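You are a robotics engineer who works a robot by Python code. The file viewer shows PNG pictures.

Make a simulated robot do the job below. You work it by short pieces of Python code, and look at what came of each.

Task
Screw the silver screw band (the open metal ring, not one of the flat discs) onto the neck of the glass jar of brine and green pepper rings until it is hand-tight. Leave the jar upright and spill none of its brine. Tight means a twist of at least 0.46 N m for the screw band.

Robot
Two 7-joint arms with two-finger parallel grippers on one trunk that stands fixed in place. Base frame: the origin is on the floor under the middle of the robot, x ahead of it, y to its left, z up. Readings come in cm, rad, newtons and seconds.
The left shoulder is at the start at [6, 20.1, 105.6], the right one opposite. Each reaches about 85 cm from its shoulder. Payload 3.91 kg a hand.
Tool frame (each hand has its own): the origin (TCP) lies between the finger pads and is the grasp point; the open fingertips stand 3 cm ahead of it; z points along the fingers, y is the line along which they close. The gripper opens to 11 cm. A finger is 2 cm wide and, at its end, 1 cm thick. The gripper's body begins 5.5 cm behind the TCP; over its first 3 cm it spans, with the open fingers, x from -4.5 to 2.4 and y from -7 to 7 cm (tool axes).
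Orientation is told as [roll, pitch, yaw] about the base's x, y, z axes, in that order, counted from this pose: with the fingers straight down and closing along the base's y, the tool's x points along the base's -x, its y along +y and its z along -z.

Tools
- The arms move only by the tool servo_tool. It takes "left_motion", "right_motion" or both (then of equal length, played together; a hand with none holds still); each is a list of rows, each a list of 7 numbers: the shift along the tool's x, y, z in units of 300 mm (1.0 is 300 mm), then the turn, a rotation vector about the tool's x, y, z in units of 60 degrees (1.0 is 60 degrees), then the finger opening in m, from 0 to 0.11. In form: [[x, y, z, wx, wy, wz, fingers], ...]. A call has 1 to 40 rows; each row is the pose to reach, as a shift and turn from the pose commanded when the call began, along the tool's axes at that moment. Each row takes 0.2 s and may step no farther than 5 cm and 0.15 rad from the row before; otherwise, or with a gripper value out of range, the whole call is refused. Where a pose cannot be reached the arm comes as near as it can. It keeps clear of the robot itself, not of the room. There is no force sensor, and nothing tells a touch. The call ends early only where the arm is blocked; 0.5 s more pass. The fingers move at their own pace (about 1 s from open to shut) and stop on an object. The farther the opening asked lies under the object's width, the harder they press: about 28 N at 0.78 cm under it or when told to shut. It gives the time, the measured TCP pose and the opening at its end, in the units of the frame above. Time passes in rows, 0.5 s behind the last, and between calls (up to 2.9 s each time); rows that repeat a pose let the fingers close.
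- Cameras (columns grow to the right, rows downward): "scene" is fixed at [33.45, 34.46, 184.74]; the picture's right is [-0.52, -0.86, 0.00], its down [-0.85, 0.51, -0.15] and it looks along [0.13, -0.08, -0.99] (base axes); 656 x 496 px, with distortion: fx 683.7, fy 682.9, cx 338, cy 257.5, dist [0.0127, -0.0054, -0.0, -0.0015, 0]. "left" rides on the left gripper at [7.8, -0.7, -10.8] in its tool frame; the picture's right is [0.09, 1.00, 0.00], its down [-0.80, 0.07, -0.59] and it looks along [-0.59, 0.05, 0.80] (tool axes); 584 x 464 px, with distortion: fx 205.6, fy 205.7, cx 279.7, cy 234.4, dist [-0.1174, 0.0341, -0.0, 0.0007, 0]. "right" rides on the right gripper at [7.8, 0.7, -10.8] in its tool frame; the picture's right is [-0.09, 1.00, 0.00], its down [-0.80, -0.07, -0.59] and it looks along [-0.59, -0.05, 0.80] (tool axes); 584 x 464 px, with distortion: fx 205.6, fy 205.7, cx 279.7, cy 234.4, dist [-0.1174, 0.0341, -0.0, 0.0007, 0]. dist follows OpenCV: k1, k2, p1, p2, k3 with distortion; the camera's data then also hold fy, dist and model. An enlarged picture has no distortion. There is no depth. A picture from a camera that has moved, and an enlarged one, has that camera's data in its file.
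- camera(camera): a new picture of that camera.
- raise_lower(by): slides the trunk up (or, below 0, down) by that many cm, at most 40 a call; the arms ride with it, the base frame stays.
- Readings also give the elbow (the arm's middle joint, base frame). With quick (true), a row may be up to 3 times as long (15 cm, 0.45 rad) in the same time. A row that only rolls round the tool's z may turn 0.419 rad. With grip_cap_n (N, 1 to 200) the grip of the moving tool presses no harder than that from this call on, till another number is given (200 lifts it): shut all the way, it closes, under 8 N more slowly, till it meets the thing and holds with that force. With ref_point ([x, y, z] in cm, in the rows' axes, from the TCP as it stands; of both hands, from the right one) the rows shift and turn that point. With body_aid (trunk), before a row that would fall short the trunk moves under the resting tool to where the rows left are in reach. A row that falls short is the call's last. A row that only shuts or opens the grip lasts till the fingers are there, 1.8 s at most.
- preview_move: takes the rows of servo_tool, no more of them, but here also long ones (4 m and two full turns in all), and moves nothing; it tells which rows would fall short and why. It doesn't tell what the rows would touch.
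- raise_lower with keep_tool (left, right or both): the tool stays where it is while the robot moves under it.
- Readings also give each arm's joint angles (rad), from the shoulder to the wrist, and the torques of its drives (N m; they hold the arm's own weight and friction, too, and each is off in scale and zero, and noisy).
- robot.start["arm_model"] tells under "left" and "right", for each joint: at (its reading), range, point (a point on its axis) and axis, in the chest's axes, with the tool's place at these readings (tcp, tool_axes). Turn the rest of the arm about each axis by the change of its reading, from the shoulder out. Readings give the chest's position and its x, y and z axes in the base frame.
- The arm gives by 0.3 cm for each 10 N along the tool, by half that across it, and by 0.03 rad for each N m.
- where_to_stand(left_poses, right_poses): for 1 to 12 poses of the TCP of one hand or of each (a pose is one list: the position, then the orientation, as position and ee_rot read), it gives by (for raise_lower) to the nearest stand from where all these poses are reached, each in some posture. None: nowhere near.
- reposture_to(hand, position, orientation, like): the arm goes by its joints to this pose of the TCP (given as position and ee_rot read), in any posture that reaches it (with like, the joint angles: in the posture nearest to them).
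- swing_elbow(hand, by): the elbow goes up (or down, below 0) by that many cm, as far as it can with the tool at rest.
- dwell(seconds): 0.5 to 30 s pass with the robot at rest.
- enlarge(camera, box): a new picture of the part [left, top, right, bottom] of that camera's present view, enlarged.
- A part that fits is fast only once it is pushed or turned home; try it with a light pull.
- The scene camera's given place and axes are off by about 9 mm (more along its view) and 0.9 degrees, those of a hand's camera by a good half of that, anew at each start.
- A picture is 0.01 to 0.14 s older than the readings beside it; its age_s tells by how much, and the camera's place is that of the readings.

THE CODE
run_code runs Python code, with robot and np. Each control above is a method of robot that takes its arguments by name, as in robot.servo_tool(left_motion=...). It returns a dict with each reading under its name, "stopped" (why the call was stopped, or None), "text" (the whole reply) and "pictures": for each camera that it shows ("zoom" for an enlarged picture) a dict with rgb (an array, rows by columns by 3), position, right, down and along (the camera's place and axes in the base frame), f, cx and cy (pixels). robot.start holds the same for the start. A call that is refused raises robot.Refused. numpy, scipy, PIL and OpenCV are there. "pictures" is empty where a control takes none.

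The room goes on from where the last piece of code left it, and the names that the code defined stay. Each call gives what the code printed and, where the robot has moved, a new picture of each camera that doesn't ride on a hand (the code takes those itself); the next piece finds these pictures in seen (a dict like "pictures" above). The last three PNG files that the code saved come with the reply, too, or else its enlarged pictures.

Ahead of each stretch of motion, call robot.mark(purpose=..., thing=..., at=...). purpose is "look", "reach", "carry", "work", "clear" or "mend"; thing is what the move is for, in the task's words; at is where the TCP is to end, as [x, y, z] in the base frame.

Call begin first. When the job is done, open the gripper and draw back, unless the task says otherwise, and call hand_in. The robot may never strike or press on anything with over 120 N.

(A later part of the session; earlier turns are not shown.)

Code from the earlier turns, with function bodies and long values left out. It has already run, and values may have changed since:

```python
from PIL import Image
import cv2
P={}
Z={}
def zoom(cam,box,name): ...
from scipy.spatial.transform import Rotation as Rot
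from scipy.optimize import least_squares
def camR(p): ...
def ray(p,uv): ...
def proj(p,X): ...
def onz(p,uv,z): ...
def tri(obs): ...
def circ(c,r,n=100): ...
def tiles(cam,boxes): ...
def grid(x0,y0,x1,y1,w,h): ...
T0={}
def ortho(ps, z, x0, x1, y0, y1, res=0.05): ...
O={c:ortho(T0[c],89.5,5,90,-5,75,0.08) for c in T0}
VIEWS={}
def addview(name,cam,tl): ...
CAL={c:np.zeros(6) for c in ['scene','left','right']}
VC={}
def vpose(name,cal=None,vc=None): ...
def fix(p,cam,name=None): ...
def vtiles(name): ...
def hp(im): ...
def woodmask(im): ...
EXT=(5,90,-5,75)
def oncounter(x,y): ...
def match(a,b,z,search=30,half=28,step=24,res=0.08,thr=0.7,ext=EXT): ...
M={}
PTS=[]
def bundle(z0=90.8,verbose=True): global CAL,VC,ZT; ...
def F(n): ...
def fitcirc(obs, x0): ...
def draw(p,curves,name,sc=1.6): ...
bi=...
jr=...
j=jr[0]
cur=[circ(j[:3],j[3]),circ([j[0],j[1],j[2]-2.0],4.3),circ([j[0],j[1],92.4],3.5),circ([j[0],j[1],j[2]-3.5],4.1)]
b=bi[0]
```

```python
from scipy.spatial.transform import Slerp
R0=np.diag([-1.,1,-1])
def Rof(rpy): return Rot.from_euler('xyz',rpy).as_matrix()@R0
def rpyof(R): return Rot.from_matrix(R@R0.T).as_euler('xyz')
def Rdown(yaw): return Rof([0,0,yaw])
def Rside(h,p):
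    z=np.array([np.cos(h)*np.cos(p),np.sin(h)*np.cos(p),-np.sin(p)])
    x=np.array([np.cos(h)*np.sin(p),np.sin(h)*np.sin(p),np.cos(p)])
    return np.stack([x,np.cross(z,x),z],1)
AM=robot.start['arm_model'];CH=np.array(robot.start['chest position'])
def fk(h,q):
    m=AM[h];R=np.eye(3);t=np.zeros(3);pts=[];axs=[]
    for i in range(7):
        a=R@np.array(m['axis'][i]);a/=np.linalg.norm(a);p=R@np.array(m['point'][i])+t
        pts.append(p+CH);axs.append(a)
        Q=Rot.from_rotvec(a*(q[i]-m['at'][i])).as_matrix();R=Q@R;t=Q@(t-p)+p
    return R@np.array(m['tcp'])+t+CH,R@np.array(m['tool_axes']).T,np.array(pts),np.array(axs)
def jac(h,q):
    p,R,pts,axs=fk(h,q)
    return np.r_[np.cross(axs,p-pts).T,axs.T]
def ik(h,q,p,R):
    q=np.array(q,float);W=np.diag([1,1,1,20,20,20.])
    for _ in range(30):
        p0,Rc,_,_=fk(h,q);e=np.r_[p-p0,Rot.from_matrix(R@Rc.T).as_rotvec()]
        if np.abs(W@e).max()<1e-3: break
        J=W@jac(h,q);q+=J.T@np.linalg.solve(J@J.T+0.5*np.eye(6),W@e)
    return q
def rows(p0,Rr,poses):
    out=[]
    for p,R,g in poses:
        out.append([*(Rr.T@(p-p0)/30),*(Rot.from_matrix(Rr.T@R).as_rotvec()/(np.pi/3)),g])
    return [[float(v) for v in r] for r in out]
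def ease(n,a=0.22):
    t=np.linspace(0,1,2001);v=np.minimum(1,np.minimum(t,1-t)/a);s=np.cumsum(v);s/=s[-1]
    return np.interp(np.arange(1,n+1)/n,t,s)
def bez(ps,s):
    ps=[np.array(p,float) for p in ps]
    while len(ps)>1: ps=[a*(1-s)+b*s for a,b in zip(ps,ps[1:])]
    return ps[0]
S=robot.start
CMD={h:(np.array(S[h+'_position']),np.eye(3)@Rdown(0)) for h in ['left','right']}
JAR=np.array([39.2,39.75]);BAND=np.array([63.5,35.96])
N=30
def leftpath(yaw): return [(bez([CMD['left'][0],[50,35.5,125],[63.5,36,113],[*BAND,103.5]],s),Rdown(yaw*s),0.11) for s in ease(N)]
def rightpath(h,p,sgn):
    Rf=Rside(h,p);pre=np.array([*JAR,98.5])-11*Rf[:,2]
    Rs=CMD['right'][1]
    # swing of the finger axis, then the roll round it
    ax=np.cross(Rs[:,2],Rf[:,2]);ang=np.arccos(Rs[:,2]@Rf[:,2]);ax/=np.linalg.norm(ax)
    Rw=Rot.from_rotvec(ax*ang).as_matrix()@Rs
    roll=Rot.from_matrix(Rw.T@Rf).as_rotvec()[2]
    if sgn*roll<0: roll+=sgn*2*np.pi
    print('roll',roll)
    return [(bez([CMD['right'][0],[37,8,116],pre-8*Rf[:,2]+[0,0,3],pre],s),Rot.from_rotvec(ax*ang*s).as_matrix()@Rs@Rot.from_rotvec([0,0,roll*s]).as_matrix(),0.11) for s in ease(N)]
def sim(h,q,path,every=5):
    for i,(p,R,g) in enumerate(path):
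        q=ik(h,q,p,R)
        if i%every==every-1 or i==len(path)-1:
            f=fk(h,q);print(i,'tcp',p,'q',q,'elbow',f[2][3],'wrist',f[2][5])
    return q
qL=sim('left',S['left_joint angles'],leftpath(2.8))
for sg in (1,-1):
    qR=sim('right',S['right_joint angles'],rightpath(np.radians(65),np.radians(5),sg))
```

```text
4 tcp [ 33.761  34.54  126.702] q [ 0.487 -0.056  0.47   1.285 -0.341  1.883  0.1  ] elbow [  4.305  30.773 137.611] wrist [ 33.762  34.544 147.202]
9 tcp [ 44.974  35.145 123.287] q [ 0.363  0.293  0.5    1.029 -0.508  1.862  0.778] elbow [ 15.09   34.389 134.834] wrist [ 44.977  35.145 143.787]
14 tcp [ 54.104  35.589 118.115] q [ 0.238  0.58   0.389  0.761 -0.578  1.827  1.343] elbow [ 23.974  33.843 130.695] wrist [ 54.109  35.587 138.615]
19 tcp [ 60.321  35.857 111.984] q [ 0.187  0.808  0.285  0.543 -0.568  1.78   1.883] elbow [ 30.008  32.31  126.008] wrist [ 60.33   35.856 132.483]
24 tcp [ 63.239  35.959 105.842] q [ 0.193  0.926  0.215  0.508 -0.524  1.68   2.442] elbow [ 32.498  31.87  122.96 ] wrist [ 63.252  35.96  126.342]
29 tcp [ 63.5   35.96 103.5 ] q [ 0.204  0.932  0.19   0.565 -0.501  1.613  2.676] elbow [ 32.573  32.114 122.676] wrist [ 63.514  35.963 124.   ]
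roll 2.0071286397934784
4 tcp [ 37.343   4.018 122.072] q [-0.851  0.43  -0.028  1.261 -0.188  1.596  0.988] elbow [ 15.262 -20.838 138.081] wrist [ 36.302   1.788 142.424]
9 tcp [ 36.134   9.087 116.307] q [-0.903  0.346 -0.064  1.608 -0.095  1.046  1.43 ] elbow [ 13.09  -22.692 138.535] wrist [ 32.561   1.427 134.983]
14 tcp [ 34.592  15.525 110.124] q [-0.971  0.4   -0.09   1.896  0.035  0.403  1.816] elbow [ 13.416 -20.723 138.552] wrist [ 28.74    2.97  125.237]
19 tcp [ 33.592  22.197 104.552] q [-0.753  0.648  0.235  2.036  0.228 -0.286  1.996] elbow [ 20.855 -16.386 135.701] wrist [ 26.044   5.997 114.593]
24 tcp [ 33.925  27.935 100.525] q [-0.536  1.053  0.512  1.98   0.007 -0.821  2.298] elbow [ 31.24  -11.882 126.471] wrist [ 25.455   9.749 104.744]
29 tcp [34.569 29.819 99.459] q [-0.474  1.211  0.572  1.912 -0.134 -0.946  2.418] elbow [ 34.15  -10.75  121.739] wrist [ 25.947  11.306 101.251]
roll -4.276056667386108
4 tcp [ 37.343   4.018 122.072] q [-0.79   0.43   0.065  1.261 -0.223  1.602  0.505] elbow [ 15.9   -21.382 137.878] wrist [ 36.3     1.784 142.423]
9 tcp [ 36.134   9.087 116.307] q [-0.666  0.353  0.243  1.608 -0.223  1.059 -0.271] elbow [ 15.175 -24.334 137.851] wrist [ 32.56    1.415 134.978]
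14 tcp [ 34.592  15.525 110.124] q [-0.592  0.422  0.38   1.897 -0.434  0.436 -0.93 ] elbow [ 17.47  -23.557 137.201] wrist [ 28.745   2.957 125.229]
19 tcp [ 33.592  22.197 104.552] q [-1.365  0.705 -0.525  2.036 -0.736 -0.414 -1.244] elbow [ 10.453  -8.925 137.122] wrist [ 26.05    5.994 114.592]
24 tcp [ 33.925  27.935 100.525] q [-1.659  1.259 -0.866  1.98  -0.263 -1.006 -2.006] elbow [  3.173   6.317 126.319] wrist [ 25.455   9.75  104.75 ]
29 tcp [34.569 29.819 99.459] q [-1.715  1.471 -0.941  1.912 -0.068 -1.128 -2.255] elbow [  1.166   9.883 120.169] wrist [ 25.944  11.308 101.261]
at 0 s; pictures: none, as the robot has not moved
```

```python
HEAD=np.radians(65);PIT=np.radians(5)
LP=leftpath(2.9);RP=rightpath(HEAD,PIT,1)
lr=rows(*CMD['left'],LP);rr=rows(*CMD['right'],RP)
def steps(path,start):
    ps=[start[0]]+[p[0] for p in path];Rs=[start[1]]+[p[1] for p in path]
    return max(np.linalg.norm(a-b) for a,b in zip(ps,ps[1:])),max(Rot.from_matrix(a.T@b).magnitude() for a,b in zip(Rs,Rs[1:]))
print(steps(LP,CMD['left']),steps(RP,CMD['right']))
r=robot.preview_move(left_motion=lr,right_motion=rr);print(r['text'])
qL=sim('left',S['left_joint angles'],LP,30)
qL=sim('left',qL,[(np.array([*BAND,z]),Rdown(2.9),0) for z in np.linspace(103.5,95,5)])
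qL=sim('left',qL,[(bez([[*BAND,95],[*BAND,112],[*JAR,112],[*JAR,107]],s),Rdown(2.9),0) for s in ease(20)])
```

```text
roll 2.0071286397934784
(np.float64(2.4532506442205926), 0.12393162393162473) (np.float64(1.8312116121561113), 0.10665006284376213)
every row is in reach
29 tcp [ 63.5   35.96 103.5 ] q [ 0.201  0.932  0.181  0.565 -0.493  1.612  2.774] elbow [ 32.579  32.053 122.709] wrist [ 63.514  35.963 124.   ]
4 tcp [63.5  35.96 95.  ] q [ 0.262  0.97   0.176  0.752 -0.498  1.39   2.816] elbow [ 32.922  33.386 121.111] wrist [ 63.513  35.962 115.5  ]
4 tcp [ 61.426  36.284 102.591] q [ 0.237  0.838  0.186  0.763 -0.486  1.515  2.805] elbow [ 30.42   33.332 124.847] wrist [ 61.438  36.286 123.091]
9 tcp [ 51.338  37.857 109.253] q [ 0.311  0.465  0.205  1.161 -0.44   1.486  2.8  ] elbow [ 20.412  34.76  132.413] wrist [ 51.351  37.859 129.753]
14 tcp [ 41.261  39.429 109.137] q [ 0.433  0.173  0.186  1.533 -0.378  1.364  2.713] elbow [ 11.266  33.749 136.053] wrist [ 41.274  39.432 129.637]
19 tcp [ 39.2   39.75 107.  ] q [ 0.468  0.133  0.166  1.64  -0.371  1.282  2.687] elbow [  9.977  33.42  136.393] wrist [ 39.213  39.753 127.5  ]
at 0 s; pictures: scene
```

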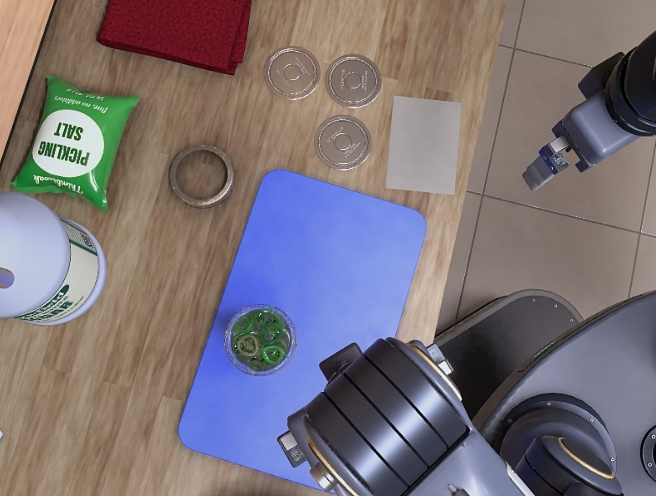

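```python
LOG=[]
def show(r):
    for k in ['stopped','time','left_position','left_ee_rot','left_opening','left_joint angles','left_joint torques','right_position','right_ee_rot','right_opening','right_joint angles','right_joint torques','chest position']:
        print(k,r.get(k))
def go(left=None,right=None,quiet=False,**kw):
    if left is not None: kw['left_motion']=rows(*CMD['left'],left)
    if right is not None: kw['right_motion']=rows(*CMD['right'],right)
    r=robot.servo_tool(**kw)
    if left is not None: CMD['left']=(np.array(left[-1][0],float),left[-1][1])
    if right is not None: CMD['right']=(np.array(right[-1][0],float),right[-1][1])
    LOG.append({k:v for k,v in r.items() if k!='pictures'})
    if not quiet: print(r['text'])
    return r
def snap(cam,name,sc=2):
    p=robot.camera(camera=cam)['pictures'][cam];P[name]=p
    Image.fromarray(p['rgb']).resize((p['rgb'].shape[1]*sc,p['rgb'].shape[0]*sc),Image.LANCZOS).save(name+'.png');return p
robot.mark(purpose='reach',thing='silver screw band (left hand) and glass jar (right hand)',at=[63.5,35.96,103.5])
r=go(LP,RP)
snap('left','left1');snap('right','right1')
```

```text
time: 7.2
left_position: [63.33, 35.77, 103.73]
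left_ee_rot: [0.003, 0.003, 2.903]
left_opening: 10.98
left_joint angles: [0.183, 0.899, 0.129, 0.614, -0.447, 1.587, 2.779]
left_joint torques: [-6.12, -19.27, 2.76, -5.66, -0.1, 0.15, 0.06]
left_elbow: [32.11, 31.89, 123.82]
right_position: [34.48, 29.49, 99.35]
right_ee_rot: [0.006, 1.484, -2.0]
right_opening: 11.01
right_joint angles: [-0.469, 1.204, 0.574, 1.929, -0.138, -0.956, 2.417]
right_joint torques: [-3.54, -14.41, 5.26, -2.03, -0.78, -0.82, 0.0]
right_elbow: [34.45, -10.67, 121.85]
left joints allow a turn about the tool's z of: [5.934, -0.175]
right joints allow a turn about the tool's z of: [1.92, -3.84]
trunk travel left (down, up): [-50.0, 9.0]
chest position: [0.13, 0.21, 105.58]
chest axes: [[1.0, 0.0, -0.0023], [0.0, 1.0, -0.0012], [0.0023, 0.0012, 1.0]]
at 7 s; pictures: scene, left1.png, right1.png
```

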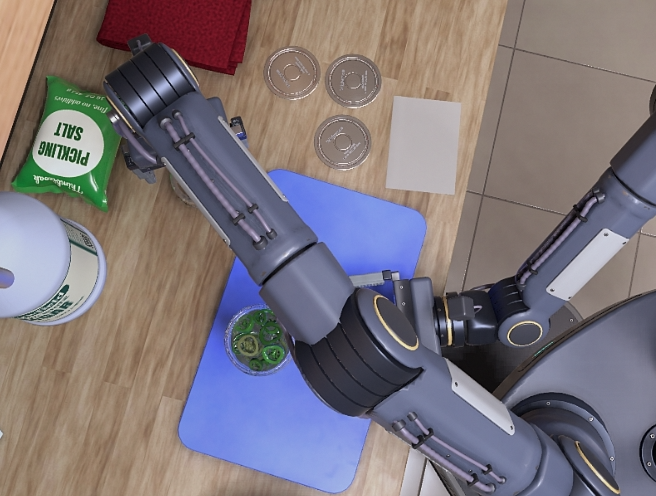

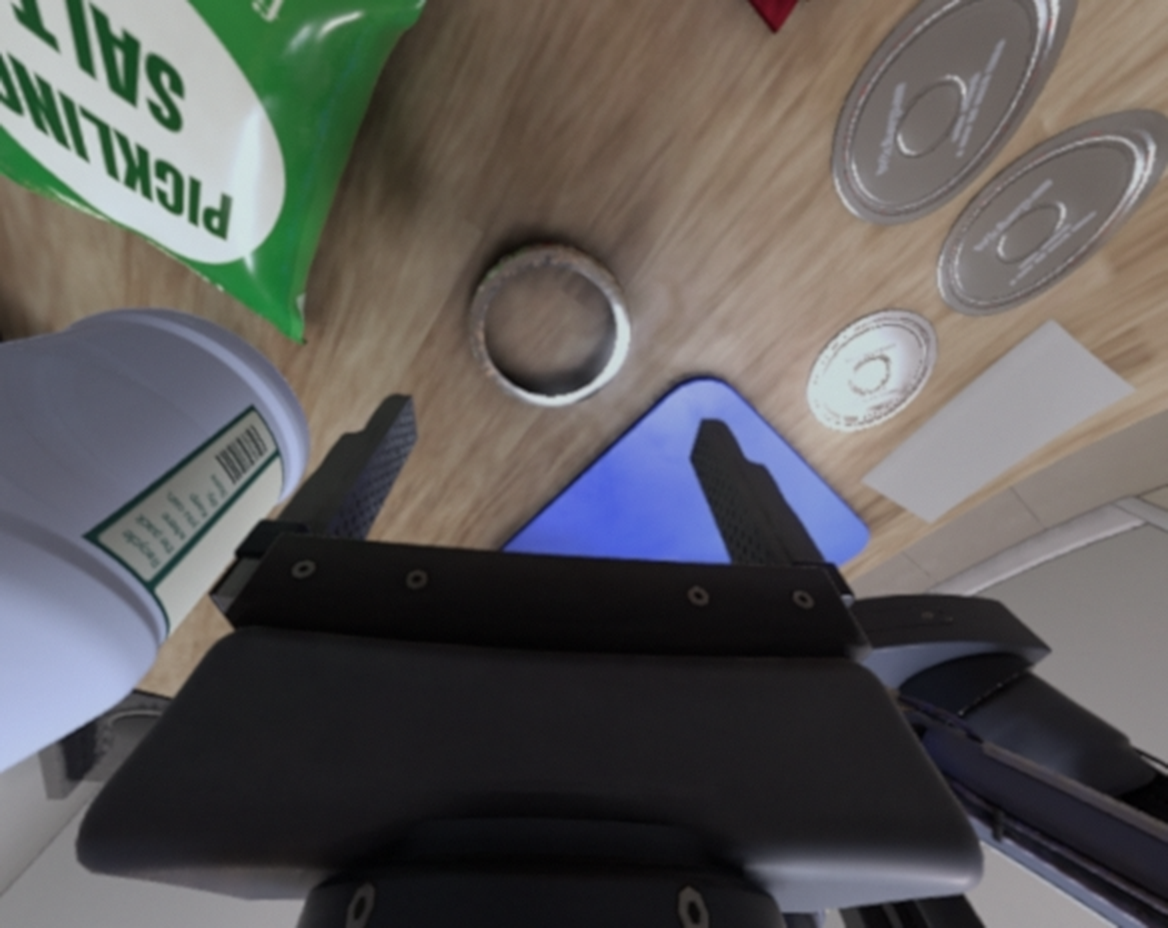

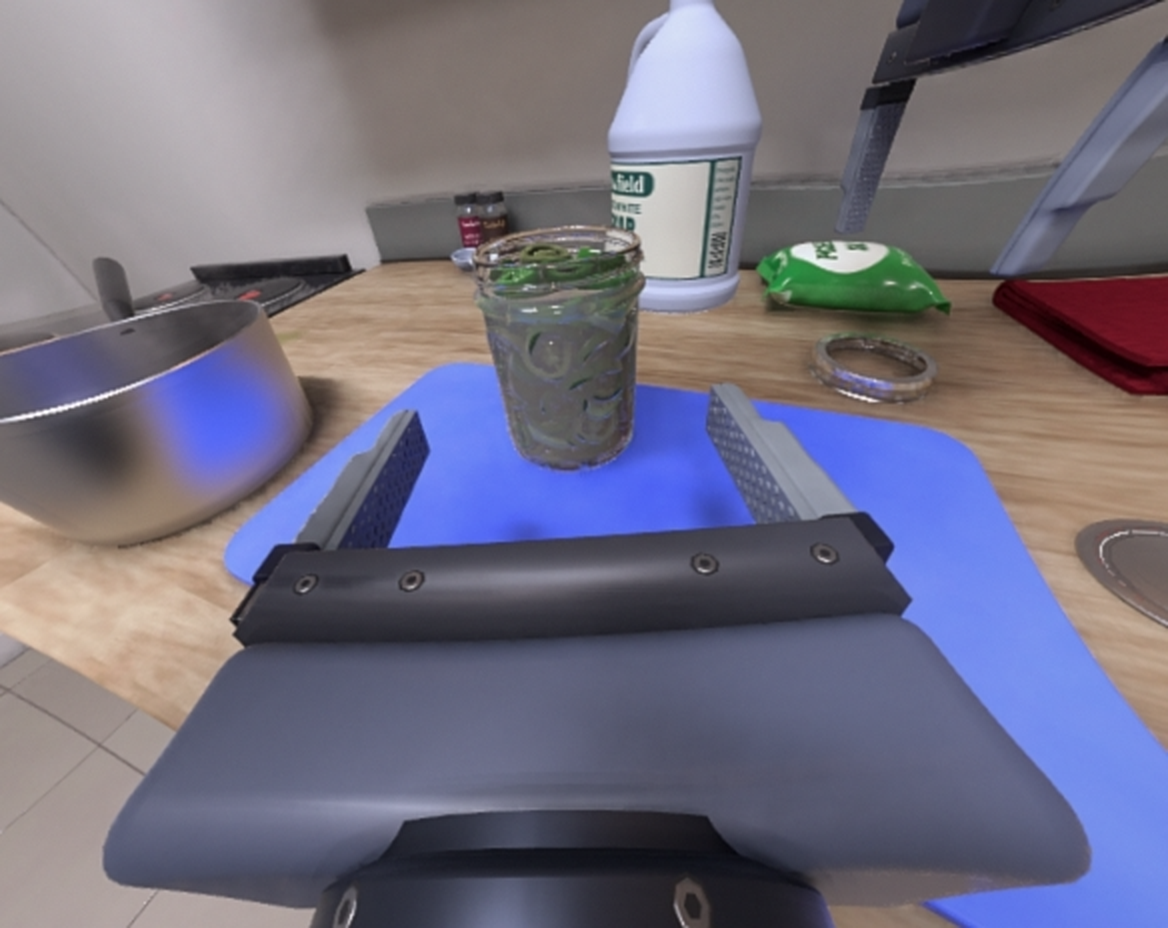

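```python
T1l=tiles('left',grid(140,0,500,280,120,94))
T1r=tiles('right',grid(130,90,580,280,113,95))
addview('left1','left',T1l);addview('right1','right',T1r)
for a,b in [('scene0','left1'),('left0','left1'),('right0','left1'),('scene0','right1'),('right0','right1')]:
    M[a,b]=match(a,b,ZT,search=14,thr=0.72);print(a,b,len(M[a,b]))
bundle(ZT)
for a,b in list(M):
    M[a,b]=match(a,b,ZT,search=6,thr=0.72);print(a,b,len(M[a,b]))
bundle(ZT);print(VC)
zoom('right',[215,105,345,245],'r1_jar');zoom('left',[220,110,330,215],'l1_band');zoom('right',[390,140,490,215],'r1_band')
```

```text
scene0 left1 37
left0 left1 27
right0 left1 8
scene0 right1 6
right0 right1 0
scene [-0.463  0.082 -1.23 ] [ 0.092  1.284 -0.112] sd [0.259 0.27  0.259] [0.164 0.159 0.157]
left [-0.063  0.034 -0.353] [ 0.045 -0.289 -0.14 ] sd [0.091 0.099 0.14 ] [0.11  0.124 0.147]
right [0.023 0.369 0.291] [0.132 0.127 0.112] sd [0.125 0.106 0.19 ] [0.107 0.127 0.145]
table 91.36851996089908 0.10965565872810494
med res [0.12, 0.13, 0.12, 0.26, 0.51, 0.51, 5.9]
scene0 left0 126
scene0 right0 93
left0 right0 46
scene0 left1 49
left0 left1 35
right0 left1 19
scene0 right1 1
right0 right1 0
scene [-0.506  0.213 -1.2  ] [ 0.172  1.32  -0.105] sd [0.244 0.264 0.251] [0.161 0.15  0.172]
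left [-0.019 -0.039 -0.302] [ 0.043 -0.346 -0.167] sd [0.094 0.106 0.133] [0.098 0.129 0.155]
right [0.001 0.306 0.299] [0.109 0.062 0.106] sd [0.126 0.117 0.186] [0.107 0.139 0.153]
table 91.25613954235253 0.1265775665062777
med res [0.11, 0.12, 0.09, 0.23, 0.31, 0.19, 4.1]
{'left0': array([-0.001, -0.015,  0.016,  0.   ,  0.001, -0.   ]), 'right0': array([-0.   ,  0.002,  0.002,  0.   ,  0.   , -0.   ]), 'left1': array([ 0.   ,  0.014, -0.019, -0.   , -0.001,  0.   ]), 'right1': array([ 0.   ,  0.006,  0.001, -0.   , -0.   ,  0.   ])}
r1_jar (462, 584, 3) {'position': array([ 30.68,  20.14, 108.14]), 'right': array([ 0.9  , -0.426, -0.087]), 'down': array([-0.342, -0.57 , -0.747]), 'along': array([ 0.269,  0.702, -0.659]), 'f': 643.4, 'cx': 291.3, 'cy': 428.4, 'age_s': 0.045}
l1_band (462, 584, 3) {'position': array([ 71.02,  34.56, 114.49]), 'right': array([-0.151, -0.989,  0.004]), 'down': array([-0.795,  0.124,  0.593]), 'along': array([-0.587,  0.086, -0.805]), 'f': 851.5, 'cx': 313.2, 'cy': 542.3, 'age_s': 0.019}
r1_band (462, 584, 3) {'position': array([ 30.68,  20.14, 108.14]), 'right': array([ 0.9  , -0.426, -0.087]), 'down': array([-0.342, -0.57 , -0.747]), 'along': array([ 0.269,  0.702, -0.659]), 'f': 1008.9, 'cx': -559.6, 'cy': 537.1, 'age_s': 0.045}
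at 7 s; pictures: r1_jar.png, l1_band.png, r1_band.png
```

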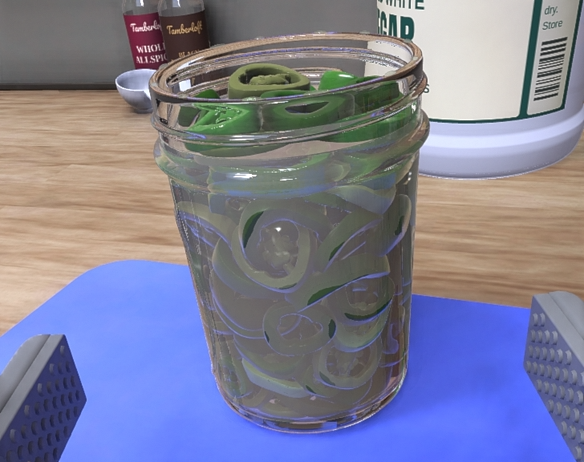

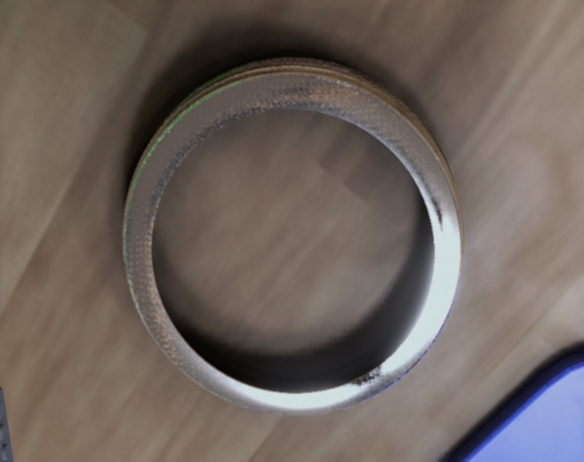

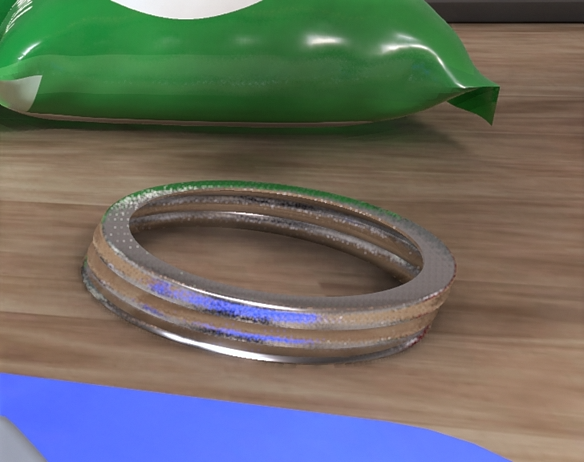

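```python
def toolpose(r,h): return np.array(r[h+'_position']),Rof(r[h+'_ee_rot'])
last=LOG[-1]
ims=[]
for h,boxes in (('left',[[165,180,225,240],[330,190,390,250]]),('right',[[165,185,225,245],[335,170,395,230]])):
    tp,tR=toolpose(last,h);row=[]
    for k,bx in enumerate(boxes):
        p=robot.enlarge(camera=h,box=bx)['pictures']['zoom'];Z[f'{h}_f{k}']=p
        q=fix(p,h,h+'1');y=(-5.5,5.5)[k]
        im=p['rgb'].copy()
        if h=='left': im=(255*(im/255.)**0.6).astype(np.uint8)
        pts=np.array([[1,y,3],[-1,y,3],[1,y+np.sign(y),3],[1,y,0],[-1,y,0]])
        uv=proj(q,tp+pts@tR.T);print(h,k,uv[:3].ravel())
        for u,v in uv: cv2.circle(im,(int(round(u)),int(round(v))),3,(255,0,0),1)
        row.append(im)
    Image.fromarray(np.hstack(row)).save(h+'_fing.png')
```

```text
left 0 [404.723 113.418 427.698 283.751 303.427 105.323]
left 1 [226.725 120.696 172.799 281.424 322.028 128.313]
right 0 [399.892 126.784 455.184 293.884 302.484 134.842]
right 1 [218.967 150.993 193.01  329.632 323.994 142.305]
at 7 s; pictures: left_fing.png, right_fing.png
```

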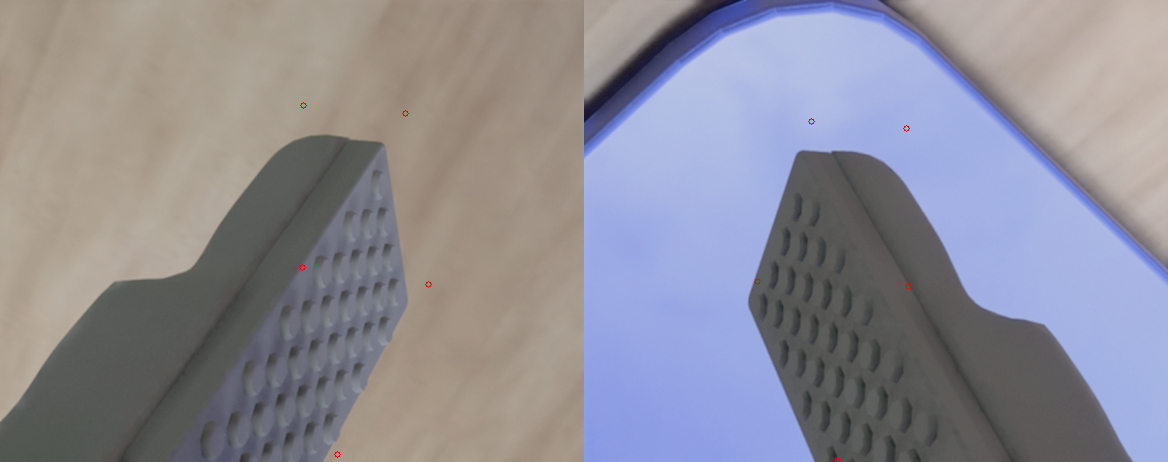

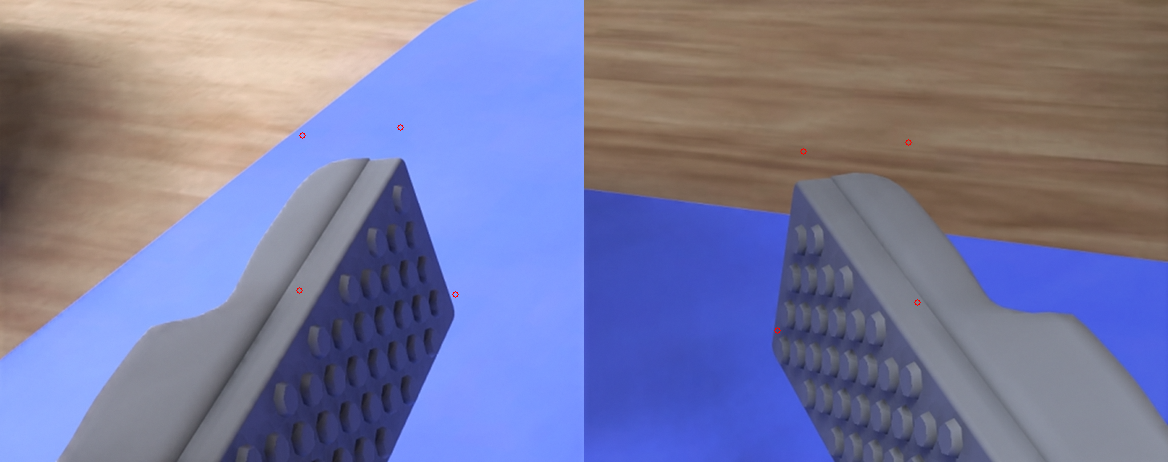

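```python
def cdir(p,uv): 
    uv=np.array(uv,float).reshape(-1,2);return np.c_[(uv-[p['cx'],p['cy']])/p['f'],np.ones(len(uv))]
# nominal camera pose in the tool frame
NOM={}
for h in ['left','right']:
    tp,tR=toolpose(last,h);p=Z[f'{h}_f0']
    NOM[h]=(tR.T@(p['position']-tp),tR.T@Rot.from_matrix(camR(p)).as_matrix());print(NOM[h])
FING={'left':[(cdir(Z['left_f0'],[[384,143],[408,303]]),-1),(cdir(Z['left_f1'],[[216,151],[164,303]]),1)],
      'right':[(cdir(Z['right_f0'],[[403,159],[455,316]]),-1),(cdir(Z['right_f1'],[[211,182],[188,349]]),1)]}
def refine_edge(p,c,r,n=48,w=7,ok=None):
    g=cv2.GaussianBlur(p['rgb'].astype(np.float32),(0,0),1.0)
    a=proj(p,circ(c,r,n));b=proj(p,circ(c,r+0.1,n));out=[]
    from scipy.ndimage import map_coordinates
    t=np.roll(a,-1,0)-np.roll(a,1,0);nn=np.c_[t[:,1],-t[:,0]];nn/=np.linalg.norm(nn,axis=1,keepdims=True)
    s=np.arange(-w,w+.01,0.25)
    for k in range(n):
        q=a[k]+s[:,None]*nn[k]
        v=np.stack([map_coordinates(g[...,ch],[q[:,1],q[:,0]],order=1) for ch in range(3)],1)
        d=np.linalg.norm(np.gradient(v,axis=0),axis=1);i=d.argmax()
        if d[i]>1.2 and 2<i<len(s)-3: out.append(q[i])
    return np.array(out)
CIRC={'band':[('scene0',cdir(Z['s_band'],[[207,245],[326,131],[444,245],[326,359]])),
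              ('left0',cdir(Z['l_band'],[[183,262],[268,205],[354,268],[268,331]])),
              ('right0',cdir(Z['r_band'],[[362,260],[315,229],[250,249]])),
              ('left1',cdir(Z['l1_band'],[[151,252],[290,109],[434,250],[294,392],[192,350],[394,152]])),
              ('right1',cdir(Z['r1_band'],[[130,223],[200,189],[300,198],[424,262],[330,296],[220,281]]))],
      'jar':[]}
PTS=[[('scene0',cdir(Z['s_jar'],[274,274])[0]),('left0',cdir(Z['l_jar'],[338,305])[0]),('right0',cdir(Z['r_jar'],[391,251])[0])]]
CIRC['jar']=[('scene0',cdir(Z['s_jar'],[[173,251],[330,96],[486,251],[330,407]])),('left0',cdir(Z['l_jar'],[[173,305],[293,197],[413,305],[293,410]])),
             ('right0',cdir(Z['r_jar'],[[250,325],[290,357],[503,180],[465,141],[340,186],[430,291]])),('right1',cdir(Z['r1_jar'],[[151,86],[422,56],[290,35],[280,98],[200,55],[370,33]]))]
M.pop(('scene0','right1'));M.pop(('right0','right1'))
EX=np.array([63.5,36,93.0,3.5,39.2,39.75,103.8,4.0,0.95,5.53,2.95])
def bundle2():
    global CAL,VC,ZT,EX
    cams=list(CAL);vs=[v for v in VIEWS if VIEWS[v]['cam']!='scene'];n0=19+6*len(vs)
    def unpack(x):
        return {c:x[6*i:6*i+6] for i,c in enumerate(cams)},{v:x[19+6*i:25+6*i] for i,v in enumerate(vs)},x[18],x[n0:]
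    def resid(x,split=False):
        cal,vc,z,ex=unpack(x);r=[];po={v:vpose(v,cal,vc) for v in VIEWS}
        for (a,b),m in M.items():
            if len(m)==0: continue
            Xs=[]
            for v,d in ((a,m[:,:3]),(b,m[:,3:6])):
                p,R=po[v];d=d@R.T;Xs.append(p+d*((z-p[2])/d[:,2])[:,None])
            r.append(((Xs[0]-Xs[1])[:,:2]/0.06).ravel())
        for obs in PTS:
            A=np.zeros((3,3));bb=np.zeros(3);L=[]
            for v,d in obs:
                p,R=po[v];d=R@d;d=d/np.linalg.norm(d);Mx=np.eye(3)-np.outer(d,d);A+=Mx;bb+=Mx@p;L.append((Mx,p))
            X=np.linalg.solve(A,bb);r.append(np.concatenate([Mx@(X-p)/0.06 for Mx,p in L]))
        for key,e,sg in (('band',ex[:4],0.04),('jar',ex[4:8],0.08)):
            C=circ(e[:3],e[3],720)
            for v,d in CIRC[key]:
                p,R=po[v];c=(C-p)@R;u=c[:,:2]/c[:,2:];o=[]
                for dd in d:
                    i=np.argmin(((u-dd[:2])**2).sum(1));t=u[(i+1)%720]-u[i-1];t/=np.linalg.norm(t);w=dd[:2]-u[i]
                    o.append((t[0]*w[1]-t[1]*w[0])*c[i,2]/sg)
                r.append(np.array(o))
        for h in FING:
            p=NOM[h][0]+NOM[h][1]@cal[h][:3];R=NOM[h][1]@Rot.from_rotvec(cal[h][3:]).as_matrix();o=[]
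            for d,s in FING[h]:
                X=np.array([[ex[8],s*ex[9],ex[10]],[-ex[8],s*ex[9],ex[10]]]);c=(X-p)@R
                o.append(((c[:,:2]/c[:,2:]-d[:,:2])*c[:,2:]/0.025).ravel())
            r.append(np.concatenate(o))
        if split: return r
        r=np.concatenate(r);r=np.sign(r)*np.sqrt(4*np.log1p(r**2/4))
        pr=[(ex[8:]-[0.95,5.53,2.97])/[.1,.08,.1]]
        for c in cams:
            s=1 if c=='scene' else 0.55
            pr.append(cal[c]/(s*np.array([.45,.45,.75,.009,.009,.009])))
        for v in vs: pr.append(vc[v]/np.array([.05,.05,.05,.002,.002,.002]))
        return np.r_[r,np.concatenate(pr)]
    x0=np.r_[np.concatenate([CAL[c] for c in cams]),ZT,np.concatenate([VC.get(v,np.zeros(6)) for v in vs]),EX]
    s=least_squares(resid,x0,x_scale='jac')
    CAL,VC,ZT,EX=unpack(s.x)
    sd=np.sqrt(np.diag(np.linalg.inv(s.jac.T@s.jac)))
    for i,c in enumerate(cams): print(c,CAL[c][:3],np.degrees(CAL[c][3:]),'sd',sd[6*i:6*i+3],np.degrees(sd[6*i+3:6*i+6]))
    print('table',ZT,sd[18]);print('EX',EX,'sd',sd[n0:]);print('med res',[round(float(np.median(np.abs(r))),2) for r in resid(s.x,True)])
    for v in VC: print(v,VC[v][:3],np.degrees(VC[v][3:]))
bundle2()
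q=fix(Z['r1_jar'],'right','right1');j=EX[4:8]
draw(q,[circ(j[:3],j[3]),circ([j[0],j[1],j[2]-2.0],4.3),circ([j[0],j[1],ZT+0.3],3.4),circ([j[0],j[1],98],3.85)],'a',2)
b=EX[:4]
draw(fix(Z['r1_band'],'right','right1'),[circ(b[:3],b[3]),circ(b[:3],4.3),circ([b[0],b[1],ZT],4.35)],'b',2)
draw(fix(Z['l1_band'],'left','left1'),[circ(b[:3],b[3]),circ(b[:3],4.3),circ([b[0],b[1],ZT],4.35)],'c',2)
```

```text
(array([  7.79 ,  -0.609, -10.739]), array([[ 0.087, -0.8  , -0.593],
       [ 0.996,  0.069,  0.052],
       [-0.001, -0.595,  0.803]]))
(array([  7.883,   0.5  , -10.805]), array([[-0.088, -0.801, -0.592],
       [ 0.996, -0.07 , -0.053],
       [ 0.001, -0.594,  0.804]]))
scene [-1.022  0.474 -0.93 ] [0.29  1.637 0.003] sd [0.167 0.186 0.153] [0.113 0.101 0.085]
left [ 0.166 -0.283 -0.009] [ 0.065 -0.533 -0.169] sd [0.035 0.044 0.09 ] [0.097 0.105 0.085]
right [0.084 0.09  0.358] [ 0.187 -0.14   0.152] sd [0.032 0.048 0.096] [0.107 0.099 0.085]
table 90.86761256796707 0.07575478131371176
EX [ 64.22   36.165  92.527   3.607  39.459  40.117 103.426   4.048   0.937   5.432   2.95 ] sd [0.056 0.05  0.077 0.012 0.049 0.059 0.078 0.022 0.012 0.035 0.065]
med res [0.16, 0.14, 0.12, 0.29, 0.36, 0.3, 0.39, 0.28, 0.24, 0.46, 0.33, 0.29, 0.69, 0.5, 0.8, 0.31, 0.23, 0.27]
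left0 [-0.02  -0.013  0.033] [-0.027  0.041  0.05 ]
right0 [-0.01   0.006  0.013] [-0.02  -0.011  0.001]
left1 [-0.     0.027 -0.033] [ 0.003 -0.177 -0.026]
right1 [-0.026  0.002  0.008] [ 0.034 -0.064 -0.069]
at 7 s; pictures: a.png, b.png, c.png
```

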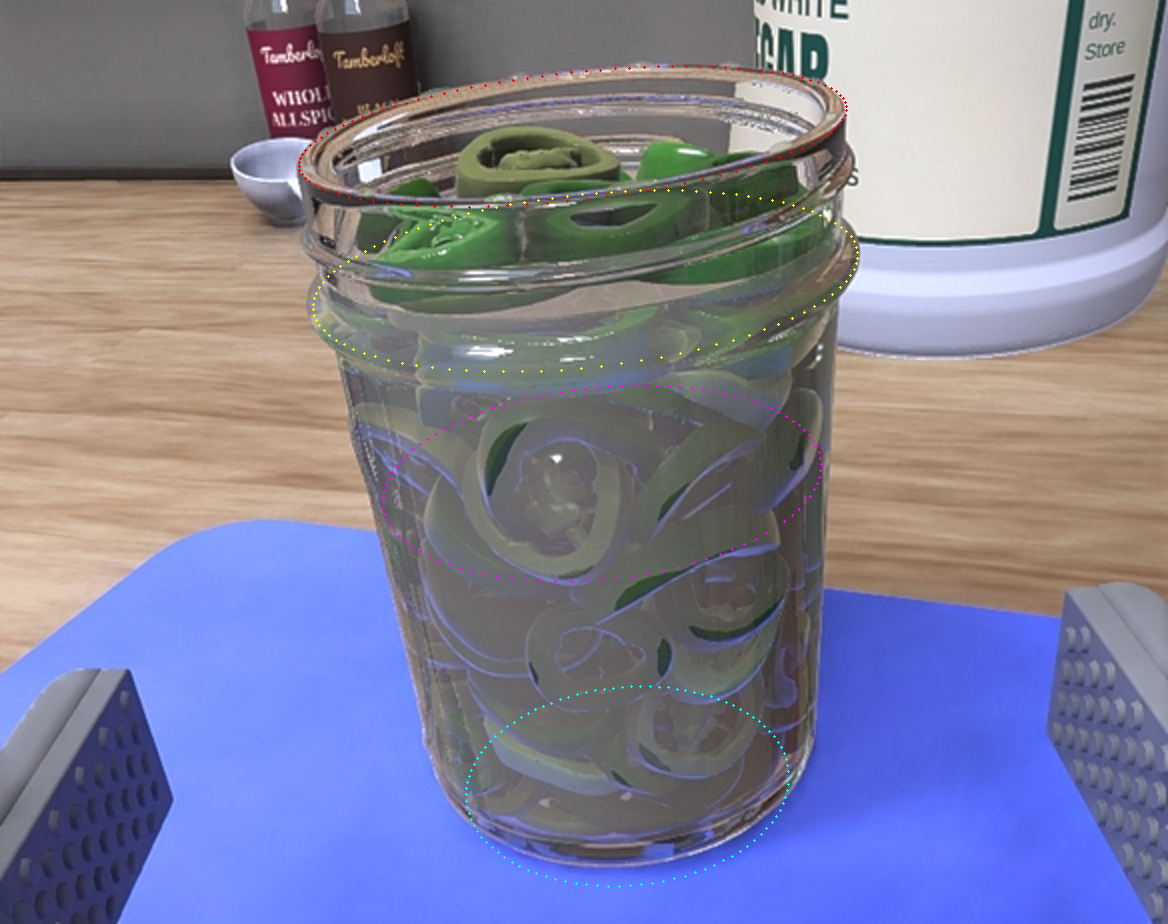

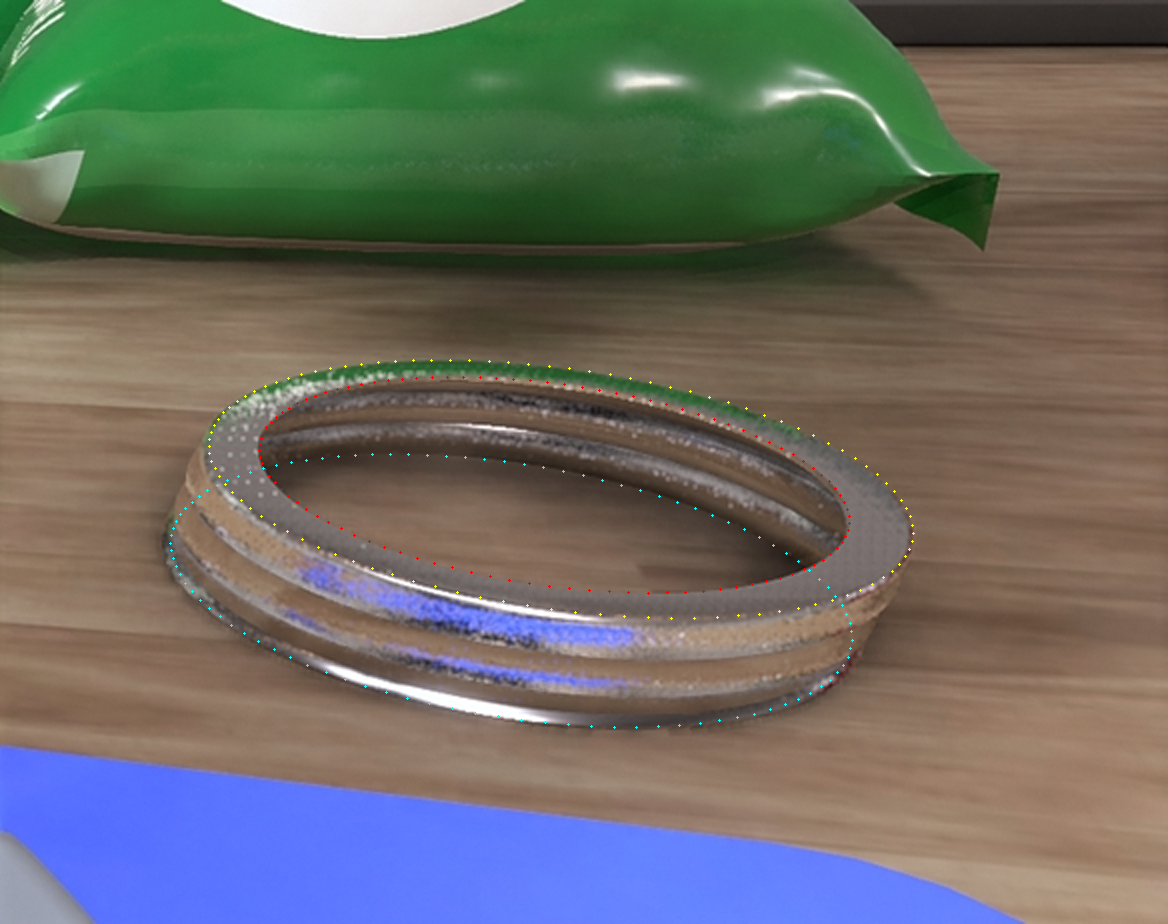

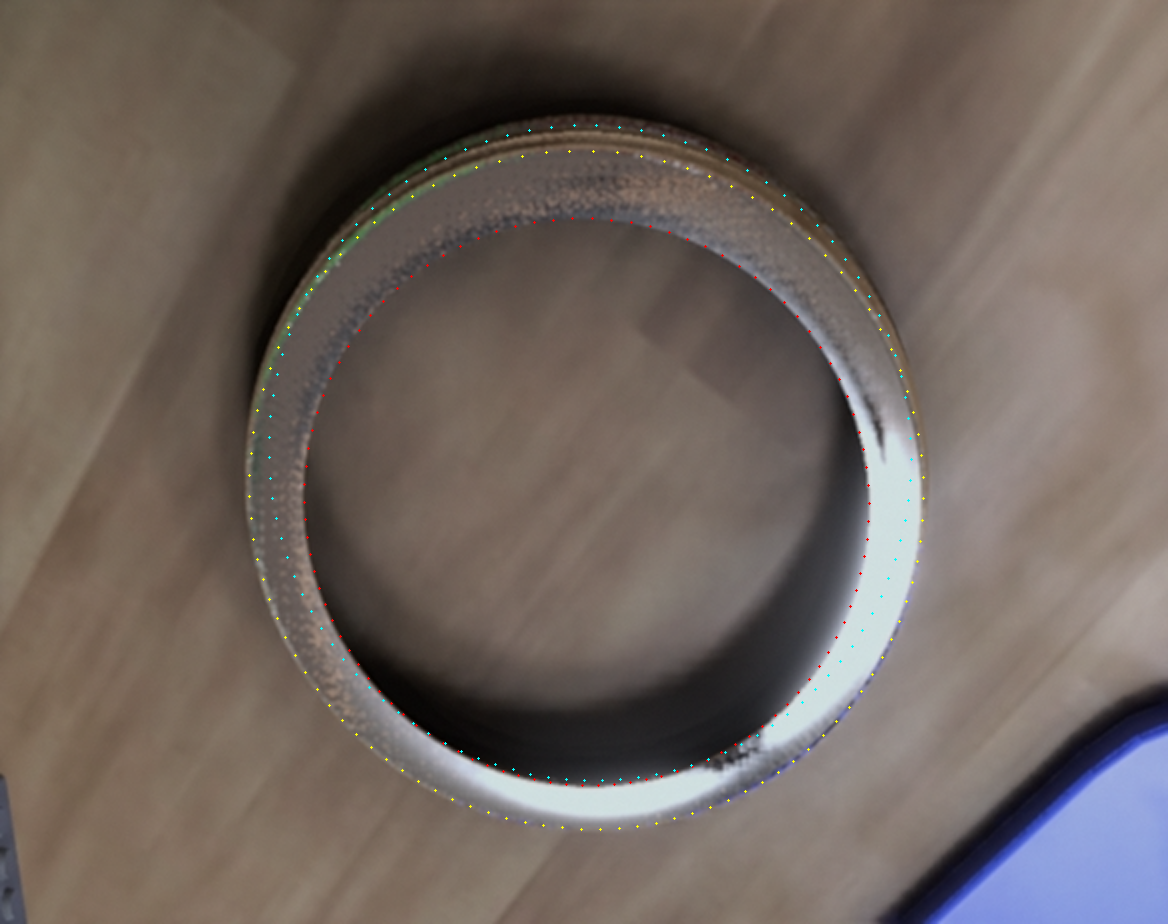

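```python
for h in ['left','right']:
    r=robot.camera(camera=h);print(r['text']);p=r['pictures'][h]
    print([k for k in r]); print(p['position'])
    if h+'_position' in r:
        tp,tR=toolpose(r,h);print(tR.T@(p['position']-tp))
print(CMD)
for h in ['left','right']:
    print(h,fk(h,last[h+'_joint angles'])[0],fk(h,S[h+'_joint angles'])[0])
```

```text
taken
['stopped', 'text', 'taken', 'pictures']
[ 71.02  34.56 114.49]
taken
['stopped', 'text', 'taken', 'pictures']
[ 30.68  20.14 108.14]
{'left': (array([ 63.5 ,  35.96, 103.5 ]), array([[ 0.971, -0.239,  0.   ],
       [-0.239, -0.971,  0.   ],
       [ 0.   ,  0.   , -1.   ]])), 'right': (array([34.569, 29.819, 99.459]), array([[ 0.037,  0.906,  0.421],
       [ 0.079, -0.423,  0.903],
       [ 0.996,  0.   , -0.087]]))}
left [ 63.074  35.602 103.922] [ 28.541  33.972 127.623]
right [34.331 29.45  99.608] [ 37.512   2.271 124.147]
at 7 s; pictures: none, as the robot has not moved
```

```python
NOM['left']=(np.array([7.8,-0.7,-10.8]),Rot.from_matrix(np.array([[0.0883,0.9961,0.0],[-0.801,0.071,-0.594],[-0.592,0.052,0.804]]).T).as_matrix())
NOM['right']=(np.array([7.8,0.7,-10.8]),Rot.from_matrix(np.array([[-0.0883,0.9961,0.0],[-0.801,-0.071,-0.594],[-0.592,-0.052,0.804]]).T).as_matrix())
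for h in NOM: print(NOM[h][1])
bundle2()
def camtool(h):
    return NOM[h][0]+NOM[h][1]@CAL[h][:3],NOM[h][1]@Rot.from_rotvec(CAL[h][3:]).as_matrix()
def toolfromview(name):
    h=VIEWS[name]['cam'];p,R=vpose(name);cp,cR=camtool(h);tR=R@cR.T
    return p-tR@cp,tR
def intool(p,h):
    q=dict(p);cp,cR=camtool(h);q['position']=cp;q['right'],q['down'],q['along']=cR.T;return q
for v in ['left0','left1','right0','right1']:
    tp,tR=toolfromview(v);print(v,tp,rpyof(tR),tR[:,2],tR[:,1])
```

```text
[[ 0.088 -0.801 -0.592]
 [ 0.996  0.071  0.052]
 [ 0.    -0.594  0.804]]
[[-0.088 -0.801 -0.592]
 [ 0.996 -0.071 -0.052]
 [-0.    -0.594  0.804]]
scene [-1.027  0.624 -1.313] [0.377 1.689 0.108] sd [0.166 0.186 0.153] [0.113 0.101 0.084]
left [ 0.269 -0.252 -0.204] [ 0.023 -0.573 -0.09 ] sd [0.035 0.044 0.09 ] [0.097 0.105 0.084]
right [-0.096  0.082  0.071] [ 0.178 -0.239  0.176] sd [0.033 0.049 0.097] [0.107 0.099 0.084]
table 90.93713713317888 0.07607204454194305
EX [ 64.248  36.093  92.593   3.623  39.389  40.109 103.555   4.063   0.95    5.508   2.913] sd [0.056 0.05  0.077 0.012 0.049 0.059 0.079 0.023 0.012 0.035 0.065]
med res [0.17, 0.14, 0.12, 0.29, 0.38, 0.29, 0.41, 0.33, 0.25, 0.58, 0.29, 0.14, 0.58, 0.5, 0.79, 0.56, 0.24, 0.08]
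left0 [-0.055 -0.03  -0.016] [-0.006 -0.035  0.043]
right0 [0.036 0.021 0.011] [-0.032  0.008  0.051]
left1 [-0.015  0.022 -0.003] [ 0.014 -0.195 -0.034]
right1 [0.019 0.012 0.011] [ 0.012  0.049 -0.035]
left0 [ 28.624  34.295 127.535] [-0.001 -0.    -0.001] [ 0.    -0.001 -1.   ] [ 0.001  1.    -0.001]
left1 [ 63.281  35.749 103.693] [0.001 0.002 2.9  ] [ 0.001 -0.002 -1.   ] [-0.239 -0.971  0.001]
right0 [ 37.504   2.594 124.034] [-0.     0.001  0.001] [-0.001 -0.    -1.   ] [-0.001  1.    -0.   ]
right1 [34.325 29.571 99.42 ] [ 0.024  1.485 -1.982] [ 0.42   0.904 -0.086] [ 0.907 -0.421  0.002]
at 7 s; pictures: none, as the robot has not moved
```

```python
CMD['left']=(toolfromview('left1')[0],CMD['left'][1]);CMD['right']=(toolfromview('right1')[0],CMD['right'][1])
BAND=EX[:2].copy();JAR=EX[4:6].copy()
RL=CMD['left'][1];RR=CMD['right'][1]
lg=np.array([*BAND,94.25]);rg=np.array([*JAR,98.0])-0.3*RR[:,2]
n=12
LP=[(bez([CMD['left'][0],lg+[0,0,5],lg+[0,0,2],lg],s),RL,0.11) for s in ease(n,0.3)]
RP=[(bez([CMD['right'][0],rg-6*RR[:,2],rg-2.5*RR[:,2],rg],s),RR,0.11) for s in ease(n,0.3)]
print(robot.preview_move(left_motion=rows(*CMD['left'],LP),right_motion=rows(*CMD['right'],RP))['text'])
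robot.mark(purpose='reach',thing='silver screw band (left hand) and glass jar (right hand)',at=[float(v) for v in lg])
r=go(LP,RP);print(lg,rg)
snap('left','left2');snap('right','right2')
```

```text
every row is in reach
time: 9.8
left_position: [64.27, 36.03, 94.09]
left_ee_rot: [0.003, 0.002, 2.903]
left_opening: 10.98
left_joint angles: [0.25, 0.991, 0.138, 0.726, -0.466, 1.379, 2.801]
left_joint torques: [-6.98, -20.53, 2.81, -5.77, -0.1, -0.03, 0.1]
left_elbow: [33.51, 33.13, 120.76]
right_position: [39.28, 40.01, 97.97]
right_ee_rot: [0.005, 1.486, -2.003]
right_opening: 11.01
right_joint angles: [-0.607, 1.403, 0.557, 1.459, -0.143, -0.726, 2.436]
right_joint torques: [-3.88, -17.82, 5.17, -2.48, -0.59, -0.95, -0.03]
right_elbow: [33.14, -4.61, 117.44]
left joints allow a turn about the tool's z of: [5.934, -0.175]
right joints allow a turn about the tool's z of: [1.92, -3.316]
trunk travel left (down, up): [-50.0, 9.0]
chest position: [0.27, 0.23, 105.78]
chest axes: [[1.0, 0.0, -0.0025], [0.0, 1.0, -0.0016], [0.0025, 0.0016, 1.0]]
[64.248 36.093 94.25 ] [39.263 39.838 98.026]
at 10 s; pictures: scene, left2.png, right2.png
```

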